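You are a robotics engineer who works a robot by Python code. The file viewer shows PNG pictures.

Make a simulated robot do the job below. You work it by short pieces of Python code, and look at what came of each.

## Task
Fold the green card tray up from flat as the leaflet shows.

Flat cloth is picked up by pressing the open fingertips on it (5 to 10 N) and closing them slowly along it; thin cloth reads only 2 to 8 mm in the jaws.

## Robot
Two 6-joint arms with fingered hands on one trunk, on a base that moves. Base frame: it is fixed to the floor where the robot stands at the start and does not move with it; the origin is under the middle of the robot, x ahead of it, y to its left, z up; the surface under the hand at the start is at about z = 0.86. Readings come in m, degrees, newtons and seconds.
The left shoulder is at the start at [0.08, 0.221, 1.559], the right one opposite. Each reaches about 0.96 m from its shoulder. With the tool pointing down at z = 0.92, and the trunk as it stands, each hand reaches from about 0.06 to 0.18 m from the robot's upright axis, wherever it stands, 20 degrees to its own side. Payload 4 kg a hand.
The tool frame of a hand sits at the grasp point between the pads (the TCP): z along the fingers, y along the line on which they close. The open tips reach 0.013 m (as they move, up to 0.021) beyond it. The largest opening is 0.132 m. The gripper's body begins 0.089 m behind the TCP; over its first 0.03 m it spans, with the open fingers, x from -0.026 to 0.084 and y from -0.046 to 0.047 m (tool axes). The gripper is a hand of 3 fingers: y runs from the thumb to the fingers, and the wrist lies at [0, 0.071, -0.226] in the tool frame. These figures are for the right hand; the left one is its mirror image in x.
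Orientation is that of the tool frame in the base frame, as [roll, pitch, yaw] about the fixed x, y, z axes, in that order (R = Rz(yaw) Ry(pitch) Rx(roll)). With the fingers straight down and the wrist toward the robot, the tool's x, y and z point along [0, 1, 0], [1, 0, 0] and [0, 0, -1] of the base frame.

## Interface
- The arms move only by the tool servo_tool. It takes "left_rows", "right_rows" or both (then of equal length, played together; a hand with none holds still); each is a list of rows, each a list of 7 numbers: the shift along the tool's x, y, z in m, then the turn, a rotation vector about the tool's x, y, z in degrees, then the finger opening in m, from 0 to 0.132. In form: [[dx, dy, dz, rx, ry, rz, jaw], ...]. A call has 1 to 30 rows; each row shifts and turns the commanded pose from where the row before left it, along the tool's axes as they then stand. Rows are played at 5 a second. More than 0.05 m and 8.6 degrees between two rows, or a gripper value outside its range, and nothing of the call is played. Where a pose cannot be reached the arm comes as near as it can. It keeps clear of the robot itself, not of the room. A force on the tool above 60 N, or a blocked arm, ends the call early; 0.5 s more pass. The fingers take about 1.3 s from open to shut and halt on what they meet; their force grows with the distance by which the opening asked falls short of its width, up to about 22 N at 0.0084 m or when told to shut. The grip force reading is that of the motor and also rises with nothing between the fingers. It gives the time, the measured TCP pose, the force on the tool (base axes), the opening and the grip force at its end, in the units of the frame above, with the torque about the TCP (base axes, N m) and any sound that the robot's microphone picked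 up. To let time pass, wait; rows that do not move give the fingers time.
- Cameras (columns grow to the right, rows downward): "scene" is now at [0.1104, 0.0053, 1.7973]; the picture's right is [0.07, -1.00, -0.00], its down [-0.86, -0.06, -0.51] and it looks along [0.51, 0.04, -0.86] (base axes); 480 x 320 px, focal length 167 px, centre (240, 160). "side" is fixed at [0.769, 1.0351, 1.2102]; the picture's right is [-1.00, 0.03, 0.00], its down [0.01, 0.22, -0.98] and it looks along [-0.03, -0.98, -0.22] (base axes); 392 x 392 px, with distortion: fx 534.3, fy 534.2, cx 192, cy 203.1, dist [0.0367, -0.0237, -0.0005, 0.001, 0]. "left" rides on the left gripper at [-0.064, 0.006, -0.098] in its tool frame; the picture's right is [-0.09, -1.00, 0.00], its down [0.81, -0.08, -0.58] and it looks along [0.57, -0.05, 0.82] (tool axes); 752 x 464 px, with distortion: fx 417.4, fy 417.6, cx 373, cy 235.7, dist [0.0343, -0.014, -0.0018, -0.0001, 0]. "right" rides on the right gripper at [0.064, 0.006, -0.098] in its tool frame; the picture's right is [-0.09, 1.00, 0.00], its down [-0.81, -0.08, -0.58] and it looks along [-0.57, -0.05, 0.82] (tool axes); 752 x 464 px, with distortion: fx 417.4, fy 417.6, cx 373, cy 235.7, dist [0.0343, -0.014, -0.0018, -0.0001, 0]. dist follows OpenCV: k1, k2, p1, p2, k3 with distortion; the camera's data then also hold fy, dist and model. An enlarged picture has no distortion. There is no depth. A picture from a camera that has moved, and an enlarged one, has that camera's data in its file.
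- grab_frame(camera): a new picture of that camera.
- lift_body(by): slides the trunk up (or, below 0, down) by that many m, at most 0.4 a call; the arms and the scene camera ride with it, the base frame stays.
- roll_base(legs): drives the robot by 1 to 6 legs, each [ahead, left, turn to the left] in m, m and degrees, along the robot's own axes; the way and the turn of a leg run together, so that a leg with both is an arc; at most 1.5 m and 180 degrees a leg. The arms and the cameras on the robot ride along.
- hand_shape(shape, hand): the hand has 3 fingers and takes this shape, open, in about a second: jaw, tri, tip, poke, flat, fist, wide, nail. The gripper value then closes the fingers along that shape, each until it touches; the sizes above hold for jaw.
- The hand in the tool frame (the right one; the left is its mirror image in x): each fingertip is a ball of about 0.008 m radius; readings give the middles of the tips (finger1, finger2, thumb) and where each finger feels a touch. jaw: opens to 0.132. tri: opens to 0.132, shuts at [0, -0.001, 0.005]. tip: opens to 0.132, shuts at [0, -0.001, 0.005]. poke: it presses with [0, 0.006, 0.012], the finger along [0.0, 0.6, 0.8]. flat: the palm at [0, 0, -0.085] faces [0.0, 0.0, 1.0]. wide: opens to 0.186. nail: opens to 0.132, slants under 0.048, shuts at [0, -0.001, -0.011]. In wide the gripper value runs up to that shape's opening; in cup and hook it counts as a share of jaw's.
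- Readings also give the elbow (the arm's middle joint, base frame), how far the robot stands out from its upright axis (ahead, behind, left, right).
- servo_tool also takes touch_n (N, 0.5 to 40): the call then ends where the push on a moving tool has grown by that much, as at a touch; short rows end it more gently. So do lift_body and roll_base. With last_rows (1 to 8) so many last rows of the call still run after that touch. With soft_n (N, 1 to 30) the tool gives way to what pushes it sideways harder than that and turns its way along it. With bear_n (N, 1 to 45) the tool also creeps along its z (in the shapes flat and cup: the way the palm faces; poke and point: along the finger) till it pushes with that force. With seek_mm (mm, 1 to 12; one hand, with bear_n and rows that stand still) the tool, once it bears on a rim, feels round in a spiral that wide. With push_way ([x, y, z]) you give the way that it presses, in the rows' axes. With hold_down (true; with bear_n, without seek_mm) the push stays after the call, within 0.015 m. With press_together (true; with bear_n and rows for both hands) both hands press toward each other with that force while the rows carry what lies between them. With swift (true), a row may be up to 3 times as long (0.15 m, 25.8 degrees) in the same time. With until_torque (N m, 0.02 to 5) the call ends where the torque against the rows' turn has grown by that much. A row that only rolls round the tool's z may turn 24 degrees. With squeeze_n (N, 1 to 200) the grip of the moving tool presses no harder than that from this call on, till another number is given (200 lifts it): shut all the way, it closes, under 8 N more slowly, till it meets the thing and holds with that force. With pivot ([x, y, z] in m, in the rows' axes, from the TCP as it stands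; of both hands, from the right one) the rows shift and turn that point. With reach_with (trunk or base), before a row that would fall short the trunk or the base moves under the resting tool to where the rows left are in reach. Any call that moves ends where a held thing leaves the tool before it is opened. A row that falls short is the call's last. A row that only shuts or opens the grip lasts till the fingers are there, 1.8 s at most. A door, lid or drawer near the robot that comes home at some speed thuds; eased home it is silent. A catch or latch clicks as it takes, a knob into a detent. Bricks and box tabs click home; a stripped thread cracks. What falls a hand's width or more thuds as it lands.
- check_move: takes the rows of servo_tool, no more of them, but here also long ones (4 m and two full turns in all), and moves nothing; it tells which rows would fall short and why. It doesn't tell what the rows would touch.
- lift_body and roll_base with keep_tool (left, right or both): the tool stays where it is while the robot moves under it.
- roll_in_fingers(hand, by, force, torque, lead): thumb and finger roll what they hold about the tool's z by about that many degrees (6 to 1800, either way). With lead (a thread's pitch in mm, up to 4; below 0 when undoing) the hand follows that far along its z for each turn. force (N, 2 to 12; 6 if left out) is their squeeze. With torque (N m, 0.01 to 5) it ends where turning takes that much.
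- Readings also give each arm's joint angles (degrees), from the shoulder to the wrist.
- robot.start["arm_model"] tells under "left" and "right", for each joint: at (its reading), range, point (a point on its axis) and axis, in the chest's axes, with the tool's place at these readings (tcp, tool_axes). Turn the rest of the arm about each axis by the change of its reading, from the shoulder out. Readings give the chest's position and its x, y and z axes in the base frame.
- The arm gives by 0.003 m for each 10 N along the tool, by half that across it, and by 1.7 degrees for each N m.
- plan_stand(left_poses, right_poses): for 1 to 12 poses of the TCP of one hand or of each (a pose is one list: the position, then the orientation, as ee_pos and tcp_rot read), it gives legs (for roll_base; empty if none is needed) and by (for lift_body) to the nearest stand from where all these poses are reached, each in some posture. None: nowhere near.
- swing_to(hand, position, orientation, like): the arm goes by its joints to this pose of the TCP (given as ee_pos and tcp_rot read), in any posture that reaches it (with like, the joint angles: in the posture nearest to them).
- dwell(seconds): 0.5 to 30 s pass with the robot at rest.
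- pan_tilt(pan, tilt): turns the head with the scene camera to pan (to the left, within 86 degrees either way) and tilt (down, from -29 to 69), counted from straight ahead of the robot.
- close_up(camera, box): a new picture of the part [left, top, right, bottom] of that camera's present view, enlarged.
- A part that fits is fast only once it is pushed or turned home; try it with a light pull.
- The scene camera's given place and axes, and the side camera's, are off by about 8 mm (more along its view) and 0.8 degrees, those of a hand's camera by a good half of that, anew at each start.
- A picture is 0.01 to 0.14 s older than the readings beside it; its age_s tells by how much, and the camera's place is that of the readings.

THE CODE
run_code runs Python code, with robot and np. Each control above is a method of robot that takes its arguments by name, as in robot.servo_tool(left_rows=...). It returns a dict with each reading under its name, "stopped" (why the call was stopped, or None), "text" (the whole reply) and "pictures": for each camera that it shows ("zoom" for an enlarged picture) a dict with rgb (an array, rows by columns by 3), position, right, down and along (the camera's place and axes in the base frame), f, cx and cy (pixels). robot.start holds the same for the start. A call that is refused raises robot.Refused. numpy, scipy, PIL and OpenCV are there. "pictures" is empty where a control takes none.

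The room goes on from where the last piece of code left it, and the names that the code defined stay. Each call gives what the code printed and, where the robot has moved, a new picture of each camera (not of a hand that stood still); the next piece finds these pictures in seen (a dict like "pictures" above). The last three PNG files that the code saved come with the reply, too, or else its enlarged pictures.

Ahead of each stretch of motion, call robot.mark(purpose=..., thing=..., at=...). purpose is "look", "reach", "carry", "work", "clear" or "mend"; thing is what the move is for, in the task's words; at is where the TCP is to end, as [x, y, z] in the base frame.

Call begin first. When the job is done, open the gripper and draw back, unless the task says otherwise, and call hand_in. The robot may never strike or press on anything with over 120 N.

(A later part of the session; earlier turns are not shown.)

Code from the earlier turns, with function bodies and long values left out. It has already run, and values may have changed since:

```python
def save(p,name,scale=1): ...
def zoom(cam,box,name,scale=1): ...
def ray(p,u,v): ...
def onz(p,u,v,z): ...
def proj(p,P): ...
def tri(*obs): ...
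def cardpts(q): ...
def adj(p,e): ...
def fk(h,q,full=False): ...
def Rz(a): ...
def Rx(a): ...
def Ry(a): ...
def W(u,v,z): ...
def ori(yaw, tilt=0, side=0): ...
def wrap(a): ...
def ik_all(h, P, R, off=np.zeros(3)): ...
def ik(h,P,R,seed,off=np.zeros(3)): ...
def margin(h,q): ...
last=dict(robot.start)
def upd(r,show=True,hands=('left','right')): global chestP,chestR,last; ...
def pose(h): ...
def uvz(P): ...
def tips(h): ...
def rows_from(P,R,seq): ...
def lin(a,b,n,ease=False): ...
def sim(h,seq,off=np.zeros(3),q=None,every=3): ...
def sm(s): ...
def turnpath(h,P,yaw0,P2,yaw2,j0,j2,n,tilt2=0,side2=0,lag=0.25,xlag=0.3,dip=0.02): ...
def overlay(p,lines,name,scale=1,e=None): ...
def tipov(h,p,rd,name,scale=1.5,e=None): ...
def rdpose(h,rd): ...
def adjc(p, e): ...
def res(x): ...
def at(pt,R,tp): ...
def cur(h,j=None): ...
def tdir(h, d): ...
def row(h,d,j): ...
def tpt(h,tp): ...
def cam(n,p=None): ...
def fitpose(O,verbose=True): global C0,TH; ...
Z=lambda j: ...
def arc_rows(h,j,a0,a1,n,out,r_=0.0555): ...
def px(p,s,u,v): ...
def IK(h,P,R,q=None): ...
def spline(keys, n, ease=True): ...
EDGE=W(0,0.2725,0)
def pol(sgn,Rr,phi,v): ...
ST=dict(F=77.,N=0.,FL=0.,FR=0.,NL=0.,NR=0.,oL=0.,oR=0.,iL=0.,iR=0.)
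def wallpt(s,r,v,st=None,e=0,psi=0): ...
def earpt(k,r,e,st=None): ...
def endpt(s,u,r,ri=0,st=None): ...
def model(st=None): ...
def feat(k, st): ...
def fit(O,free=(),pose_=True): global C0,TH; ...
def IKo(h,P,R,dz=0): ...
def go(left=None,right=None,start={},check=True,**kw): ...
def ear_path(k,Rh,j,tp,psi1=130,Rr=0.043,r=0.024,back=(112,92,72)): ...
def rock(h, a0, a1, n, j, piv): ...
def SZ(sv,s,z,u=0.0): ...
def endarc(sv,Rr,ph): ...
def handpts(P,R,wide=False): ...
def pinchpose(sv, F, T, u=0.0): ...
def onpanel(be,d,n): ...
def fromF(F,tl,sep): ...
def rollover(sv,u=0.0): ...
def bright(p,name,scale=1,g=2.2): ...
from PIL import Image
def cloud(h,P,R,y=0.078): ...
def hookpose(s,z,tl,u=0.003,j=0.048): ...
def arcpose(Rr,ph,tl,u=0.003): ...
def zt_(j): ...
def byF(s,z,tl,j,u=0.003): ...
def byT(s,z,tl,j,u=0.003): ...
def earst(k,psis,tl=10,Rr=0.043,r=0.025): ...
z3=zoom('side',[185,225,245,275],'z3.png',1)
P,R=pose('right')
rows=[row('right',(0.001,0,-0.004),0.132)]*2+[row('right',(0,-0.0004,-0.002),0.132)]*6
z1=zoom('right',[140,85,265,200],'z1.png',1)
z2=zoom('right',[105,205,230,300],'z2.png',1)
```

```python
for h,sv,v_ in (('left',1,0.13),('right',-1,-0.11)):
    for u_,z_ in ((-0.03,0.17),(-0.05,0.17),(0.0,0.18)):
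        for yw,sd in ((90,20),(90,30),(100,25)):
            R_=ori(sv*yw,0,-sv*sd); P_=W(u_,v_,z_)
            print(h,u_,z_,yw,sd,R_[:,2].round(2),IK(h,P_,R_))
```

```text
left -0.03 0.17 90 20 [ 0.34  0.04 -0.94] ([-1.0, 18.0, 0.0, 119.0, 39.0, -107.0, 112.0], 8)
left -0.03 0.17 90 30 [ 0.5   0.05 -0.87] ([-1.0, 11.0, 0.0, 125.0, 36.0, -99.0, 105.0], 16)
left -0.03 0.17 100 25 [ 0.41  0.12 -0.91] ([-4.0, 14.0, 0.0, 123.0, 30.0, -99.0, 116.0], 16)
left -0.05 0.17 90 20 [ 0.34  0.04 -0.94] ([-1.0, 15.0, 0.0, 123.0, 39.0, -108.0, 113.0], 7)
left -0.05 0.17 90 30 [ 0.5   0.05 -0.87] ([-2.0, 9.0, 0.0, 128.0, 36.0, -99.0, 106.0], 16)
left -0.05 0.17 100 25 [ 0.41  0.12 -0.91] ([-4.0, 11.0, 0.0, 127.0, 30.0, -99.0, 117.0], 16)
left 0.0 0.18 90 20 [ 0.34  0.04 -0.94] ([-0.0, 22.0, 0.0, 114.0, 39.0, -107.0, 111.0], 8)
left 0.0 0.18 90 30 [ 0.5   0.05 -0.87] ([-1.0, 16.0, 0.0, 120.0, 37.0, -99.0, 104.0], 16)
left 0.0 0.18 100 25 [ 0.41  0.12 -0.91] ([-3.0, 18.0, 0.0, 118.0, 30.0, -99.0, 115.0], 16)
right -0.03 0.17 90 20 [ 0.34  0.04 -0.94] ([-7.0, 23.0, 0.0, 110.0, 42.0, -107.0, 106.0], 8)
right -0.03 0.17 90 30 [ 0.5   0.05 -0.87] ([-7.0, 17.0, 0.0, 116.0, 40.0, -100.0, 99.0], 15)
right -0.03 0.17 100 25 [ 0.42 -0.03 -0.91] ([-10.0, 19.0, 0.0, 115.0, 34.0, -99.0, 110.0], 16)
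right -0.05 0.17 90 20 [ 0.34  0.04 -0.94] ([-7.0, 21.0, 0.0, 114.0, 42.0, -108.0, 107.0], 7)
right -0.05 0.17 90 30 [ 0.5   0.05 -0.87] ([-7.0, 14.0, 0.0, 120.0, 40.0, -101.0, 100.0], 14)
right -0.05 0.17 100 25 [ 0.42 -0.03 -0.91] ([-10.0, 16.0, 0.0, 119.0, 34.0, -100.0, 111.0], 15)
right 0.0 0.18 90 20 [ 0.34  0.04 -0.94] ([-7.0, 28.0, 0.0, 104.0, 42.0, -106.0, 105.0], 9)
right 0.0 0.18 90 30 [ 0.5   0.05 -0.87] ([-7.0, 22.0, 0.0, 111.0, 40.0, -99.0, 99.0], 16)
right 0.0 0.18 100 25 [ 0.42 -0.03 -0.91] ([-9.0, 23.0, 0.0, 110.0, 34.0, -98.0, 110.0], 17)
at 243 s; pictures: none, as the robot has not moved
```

```python
PL,RL=pose('left'); PR,RR=pose('right')
kR=[(PR,RR,0.132),(W(-0.041,0.016,0.092),ori(-90,0,2),0.132),(W(-0.044,-0.03,0.128),ori(-90,0,12),0.132),(W(-0.05,-0.11,0.17),ori(-90,0,25),0.132)]
sR=[(PR,RR,0.132)]*2+spline(kR,12); sR+=[sR[-1]]*2
kL=[(PL,RL,0.046),(W(0.006,0.101,0.045),ori(90,-2),0.047),(W(0.004,0.103,0.088),ori(90,0,-4),0.052),(W(-0.015,0.12,0.13),ori(90,0,-15),0.10),(W(-0.04,0.14,0.17),ori(90,0,-25),0.132)]
sL=[(PL,RL,0.018),(PL,RL,0.036),(PL,RL,0.046)]+spline(kL,13)
for a_,b_ in zip(sL,sR):
    D=np.linalg.norm(cloud('left',a_[0],a_[1],max(0.05,a_[2]/2+0.01))[:,None]-cloud('right',b_[0],b_[1])[None],axis=2).min()
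    print(uvz(a_[0]).round(3),round(a_[2],3),uvz(b_[0]).round(3),D.round(3))
robot.mark(purpose='clear',thing='green card tray',at=sL[-1][0].tolist())
r=go(left=sL,right=sR,squeeze_n=200)
z=zoom('side',[170,200,310,320],'z1.png',1); bright(z,'z1.png',2.3,1.8)
a=zoom('scene',[205,120,280,175],'a.png',2)
```

```text
[0.006 0.103 0.012] 0.018 [-0.04   0.021  0.066] 0.024
[0.006 0.103 0.012] 0.036 [-0.04   0.021  0.066] 0.024
[0.006 0.103 0.012] 0.046 [-0.041  0.02   0.076] 0.018
[0.006 0.102 0.02 ] 0.046 [-0.041  0.017  0.088] 0.017
[0.006 0.101 0.031] 0.046 [-0.041  0.012  0.099] 0.021
[0.006 0.101 0.044] 0.047 [-0.042  0.     0.11 ] 0.033
[0.006 0.101 0.059] 0.048 [-0.043 -0.016  0.12 ] 0.034
[0.005 0.102 0.075] 0.05 [-0.044 -0.032  0.129] 0.041
[0.004 0.103 0.091] 0.053 [-0.045 -0.048  0.139] 0.053
[-0.002  0.108  0.106] 0.068 [-0.046 -0.063  0.148] 0.063
[-0.009  0.115  0.12 ] 0.088 [-0.047 -0.077  0.155] 0.074
[-0.017  0.121  0.133] 0.103 [-0.048 -0.09   0.162] 0.084
[-0.024  0.127  0.145] 0.114 [-0.049 -0.102  0.167] 0.09
[-0.03   0.132  0.155] 0.122 [-0.05 -0.11  0.17] 0.096
[-0.036  0.137  0.164] 0.128 [-0.05 -0.11  0.17] 0.096
[-0.04  0.14  0.17] 0.132 [-0.05 -0.11  0.17] 0.097
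t 248.2 stopped None
  left uvz [-0.041   0.138   0.1708] F [-0.7 -0.7 -0.4] M [ 0.03 -0.01  0.  ] w 0.1321 g 0.0 q [-0.3, 12.3, 0.0, 125.5, 38.3, -104.2, 108.4]
  right uvz [-0.049  -0.107   0.1703] F [ 0.  -0.4 -1. ] M [ 0.    0.01 -0.03] w 0.1317 g 0.1 q [-8.3, 17.1, 0.0, 118.7, 39.5, -105.7, 104.0]
  > left joints allow a turn about the tool's z of: [10.0, -70.0]
  > right joints allow a turn about the tool's z of: [70.0, -10.0]
  > stops so far: 1, the hardest at 61 N
at 248 s; pictures: scene, right, left, side, z1.png, a.png
```

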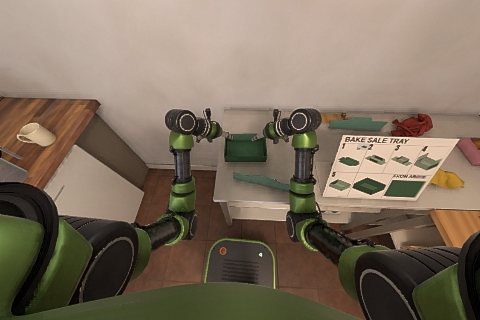

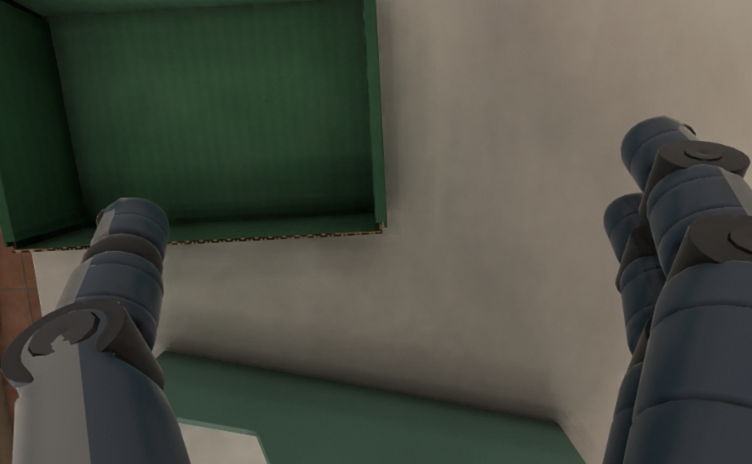

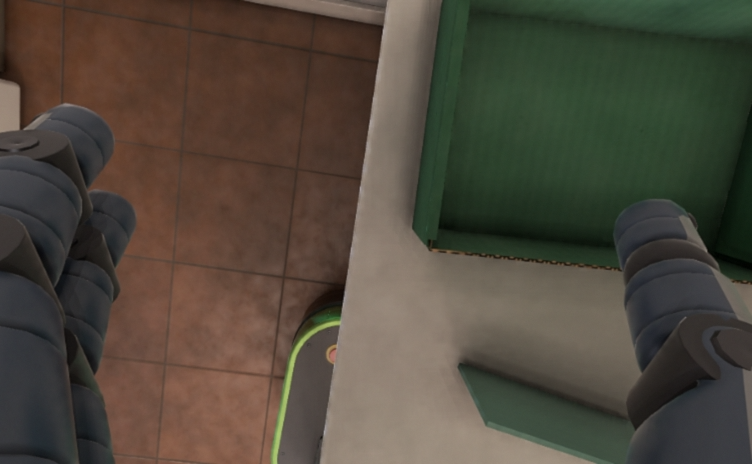

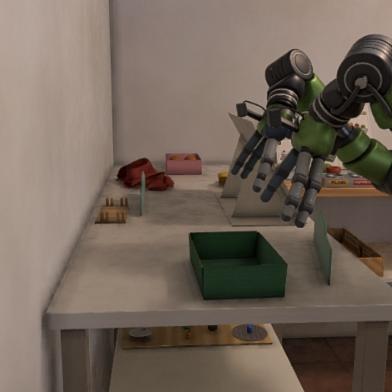

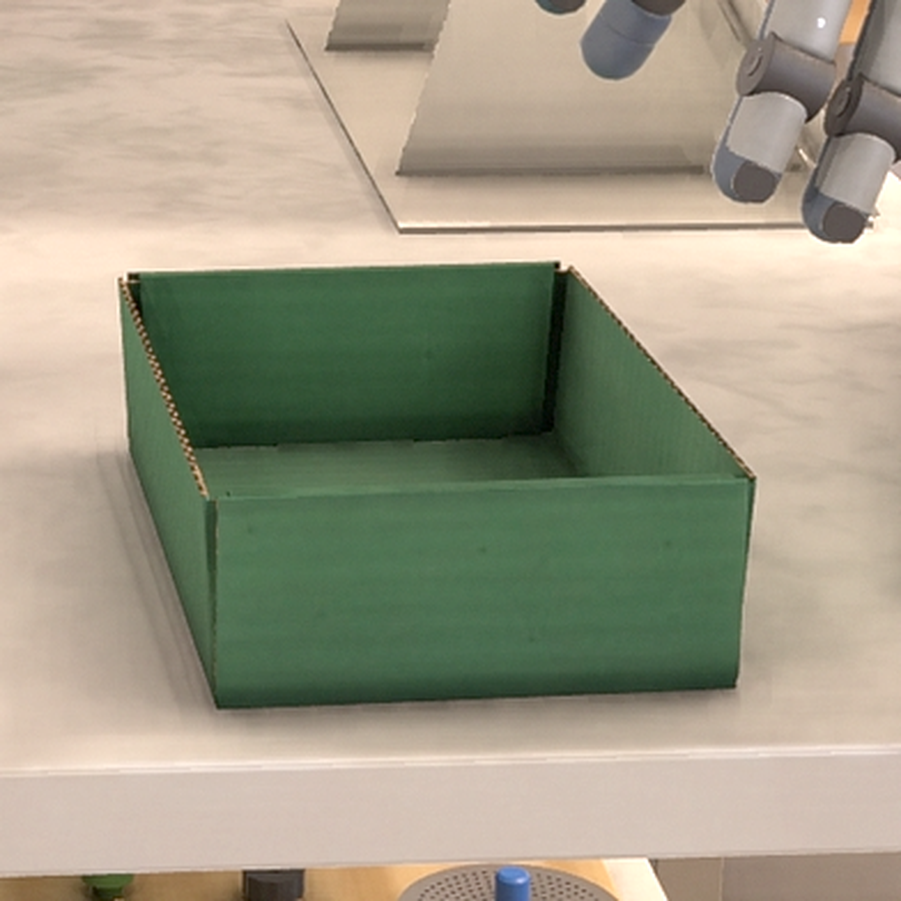

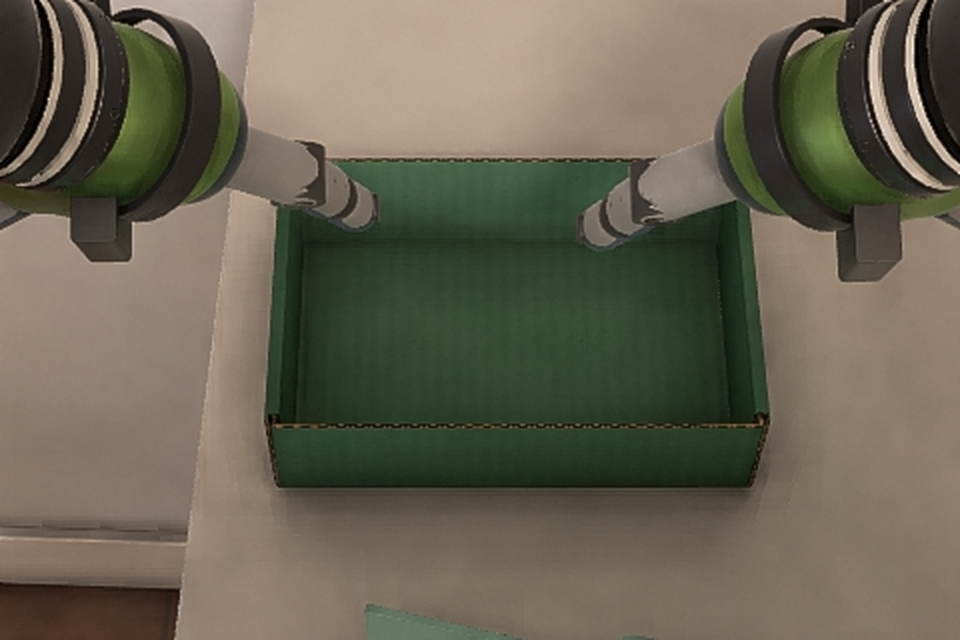

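```python
zs=z; asc=a
ST.update(oL=90,oR=90,iL=180,iR=180)
fit([('side',zs,2.3,{'wallFL':(205,495),'wallNL':(753,478),'baseFL':(217,703),'baseNL':(737,683),'wallFR':(123,280),'wallNR':(571,269),'baseFR':(129,448)}),
     ('scene',asc,2,{'wallNL':(270,426),'wallNR':(765,425),'baseNL':(278,486),'baseNR':(751,486)})],free=('F','N'))
print('edge',uvz(EDGE))
r=upd(robot.dwell(seconds=3))
z1=zoom('right',[0,0,160,260],'z1.png',1); bright(z1,'z1.png',1.4,3.2)
z2=zoom('side',[185,225,275,275],'z2.png',1); bright(z2,'z2.png',2.3,3.0)
z3=zoom('scene',[315,128,465,205],'z3.png',2)
```

```text
[0.6747 0.0946 0.    ] 4.99 {'F': np.float64(87.9), 'N': np.float64(88.1)} res mm [ 0.4  1.8 -0.1  1.5 -1.1 -0.1  0.  -0.3 -0.2  0.5 -0.5  0.3 -0.2 -0.1  1.3  0.  -0.6  0.8  2.2  0.7 -2.   1. ]
edge [-0.0032  0.1413  0.    ]
t 251.2 stopped None
  left uvz [-0.0427  0.1407  0.1707] F [0.3 0.3 0.2] M [-0.03 -0.01  0.  ] w 0.1321 g 0.0 q [-0.3, 12.4, 0.0, 125.4, 38.3, -104.2, 108.5]
  right uvz [-0.0456 -0.1043  0.1703] F [0.  0.1 0.2] M [0.   0.02 0.  ] w 0.1317 g 0.1 q [-8.3, 17.1, 0.0, 118.7, 39.5, -105.7, 104.0]
  > left_mean force: [-0.26, -0.01, 0.21]
  > right_mean force: [0.15, 0.07, 0.18]
  > stops so far: 1, the hardest at 61 N
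at 251 s; pictures: scene, side, z1.png, z2.png, z3.png
```

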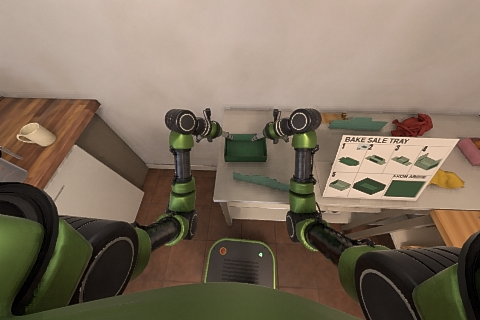

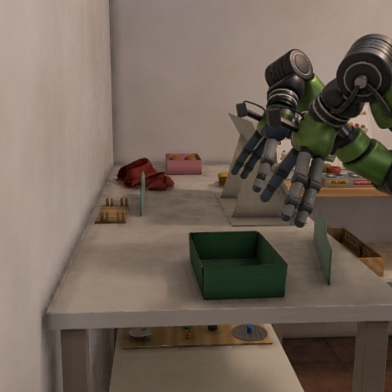

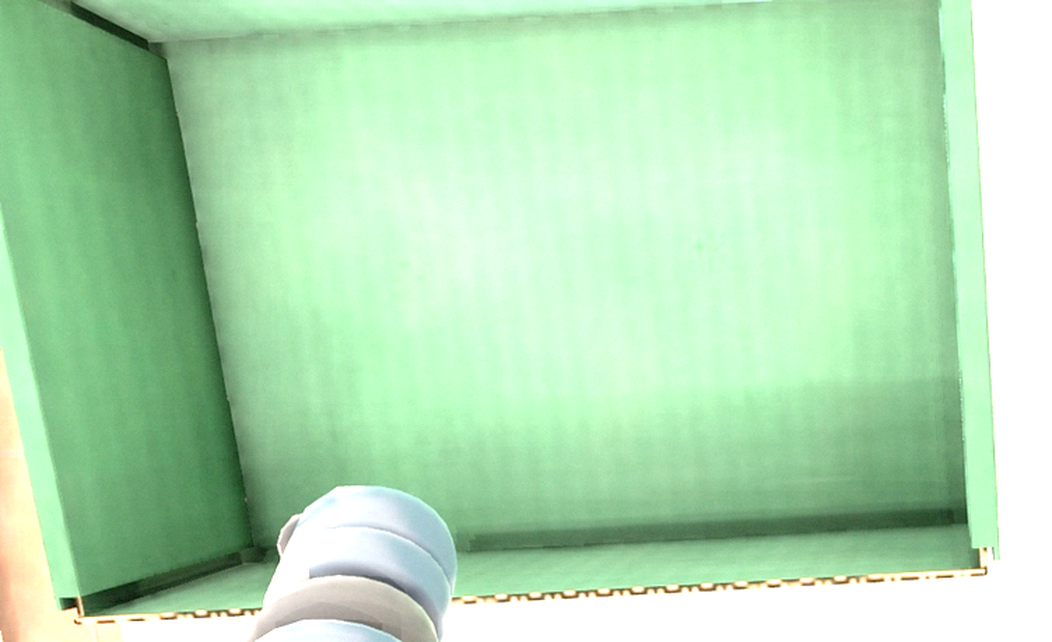

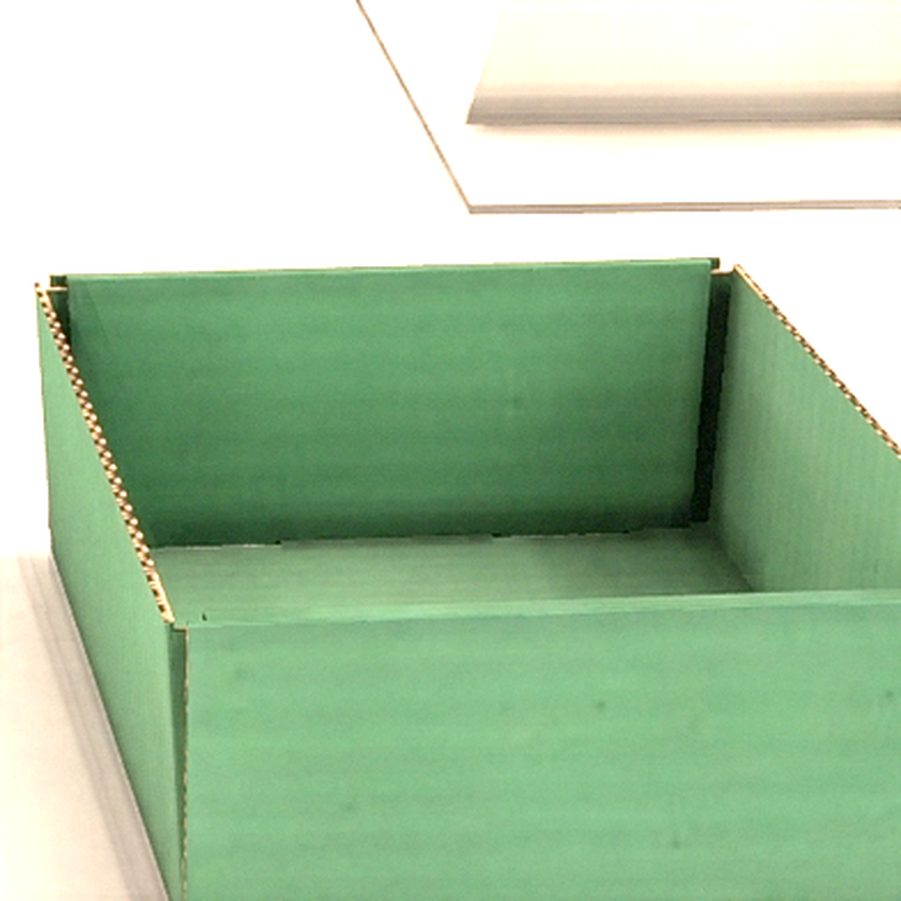

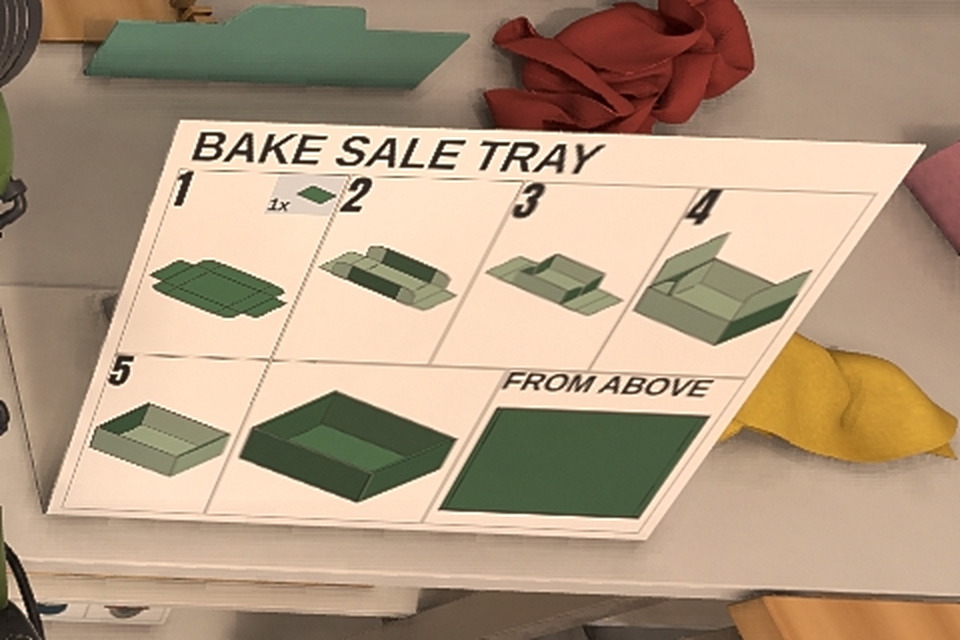

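```python
A=robot.start['pictures']['side']['rgb']; B=robot.grab_frame(camera='side')['pictures']['side']['rgb']
im=np.hstack([A[100:340],B[100:340]]); Image.fromarray(np.clip((im/255.)**0.75*330,0,255).astype(np.uint8)).resize((im.shape[1]*2,im.shape[0]*2),Image.LANCZOS).save('cmp.png')
```

```text
at 251 s; pictures: cmp.png
```

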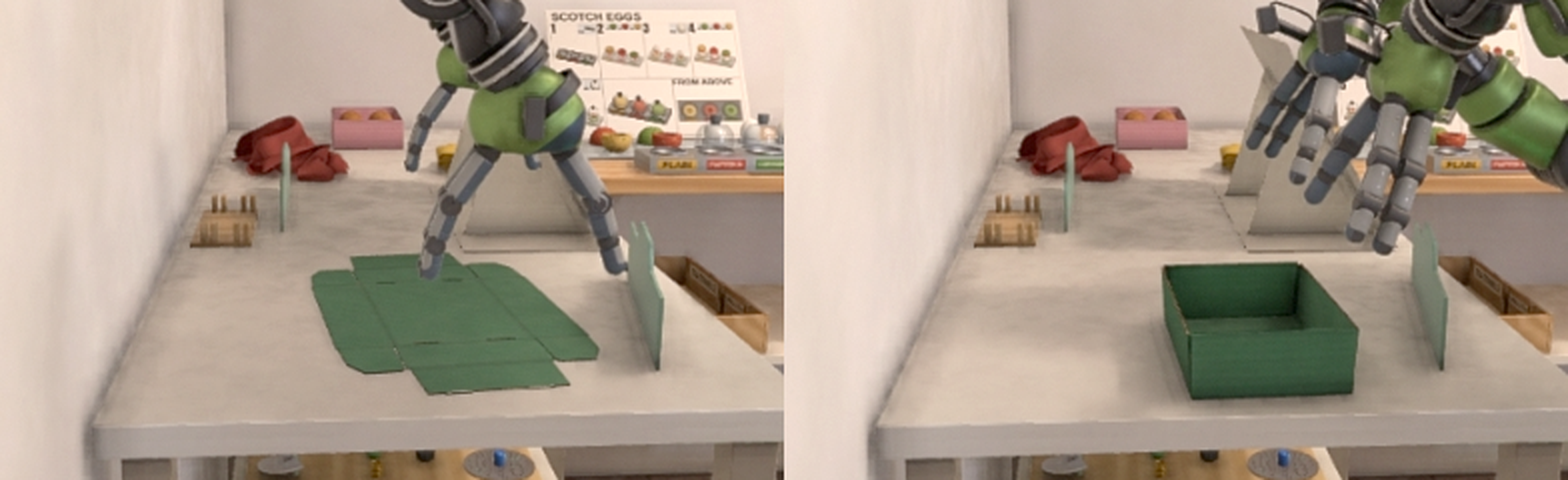

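Request:
hand_in()

```text
Handed in.
```

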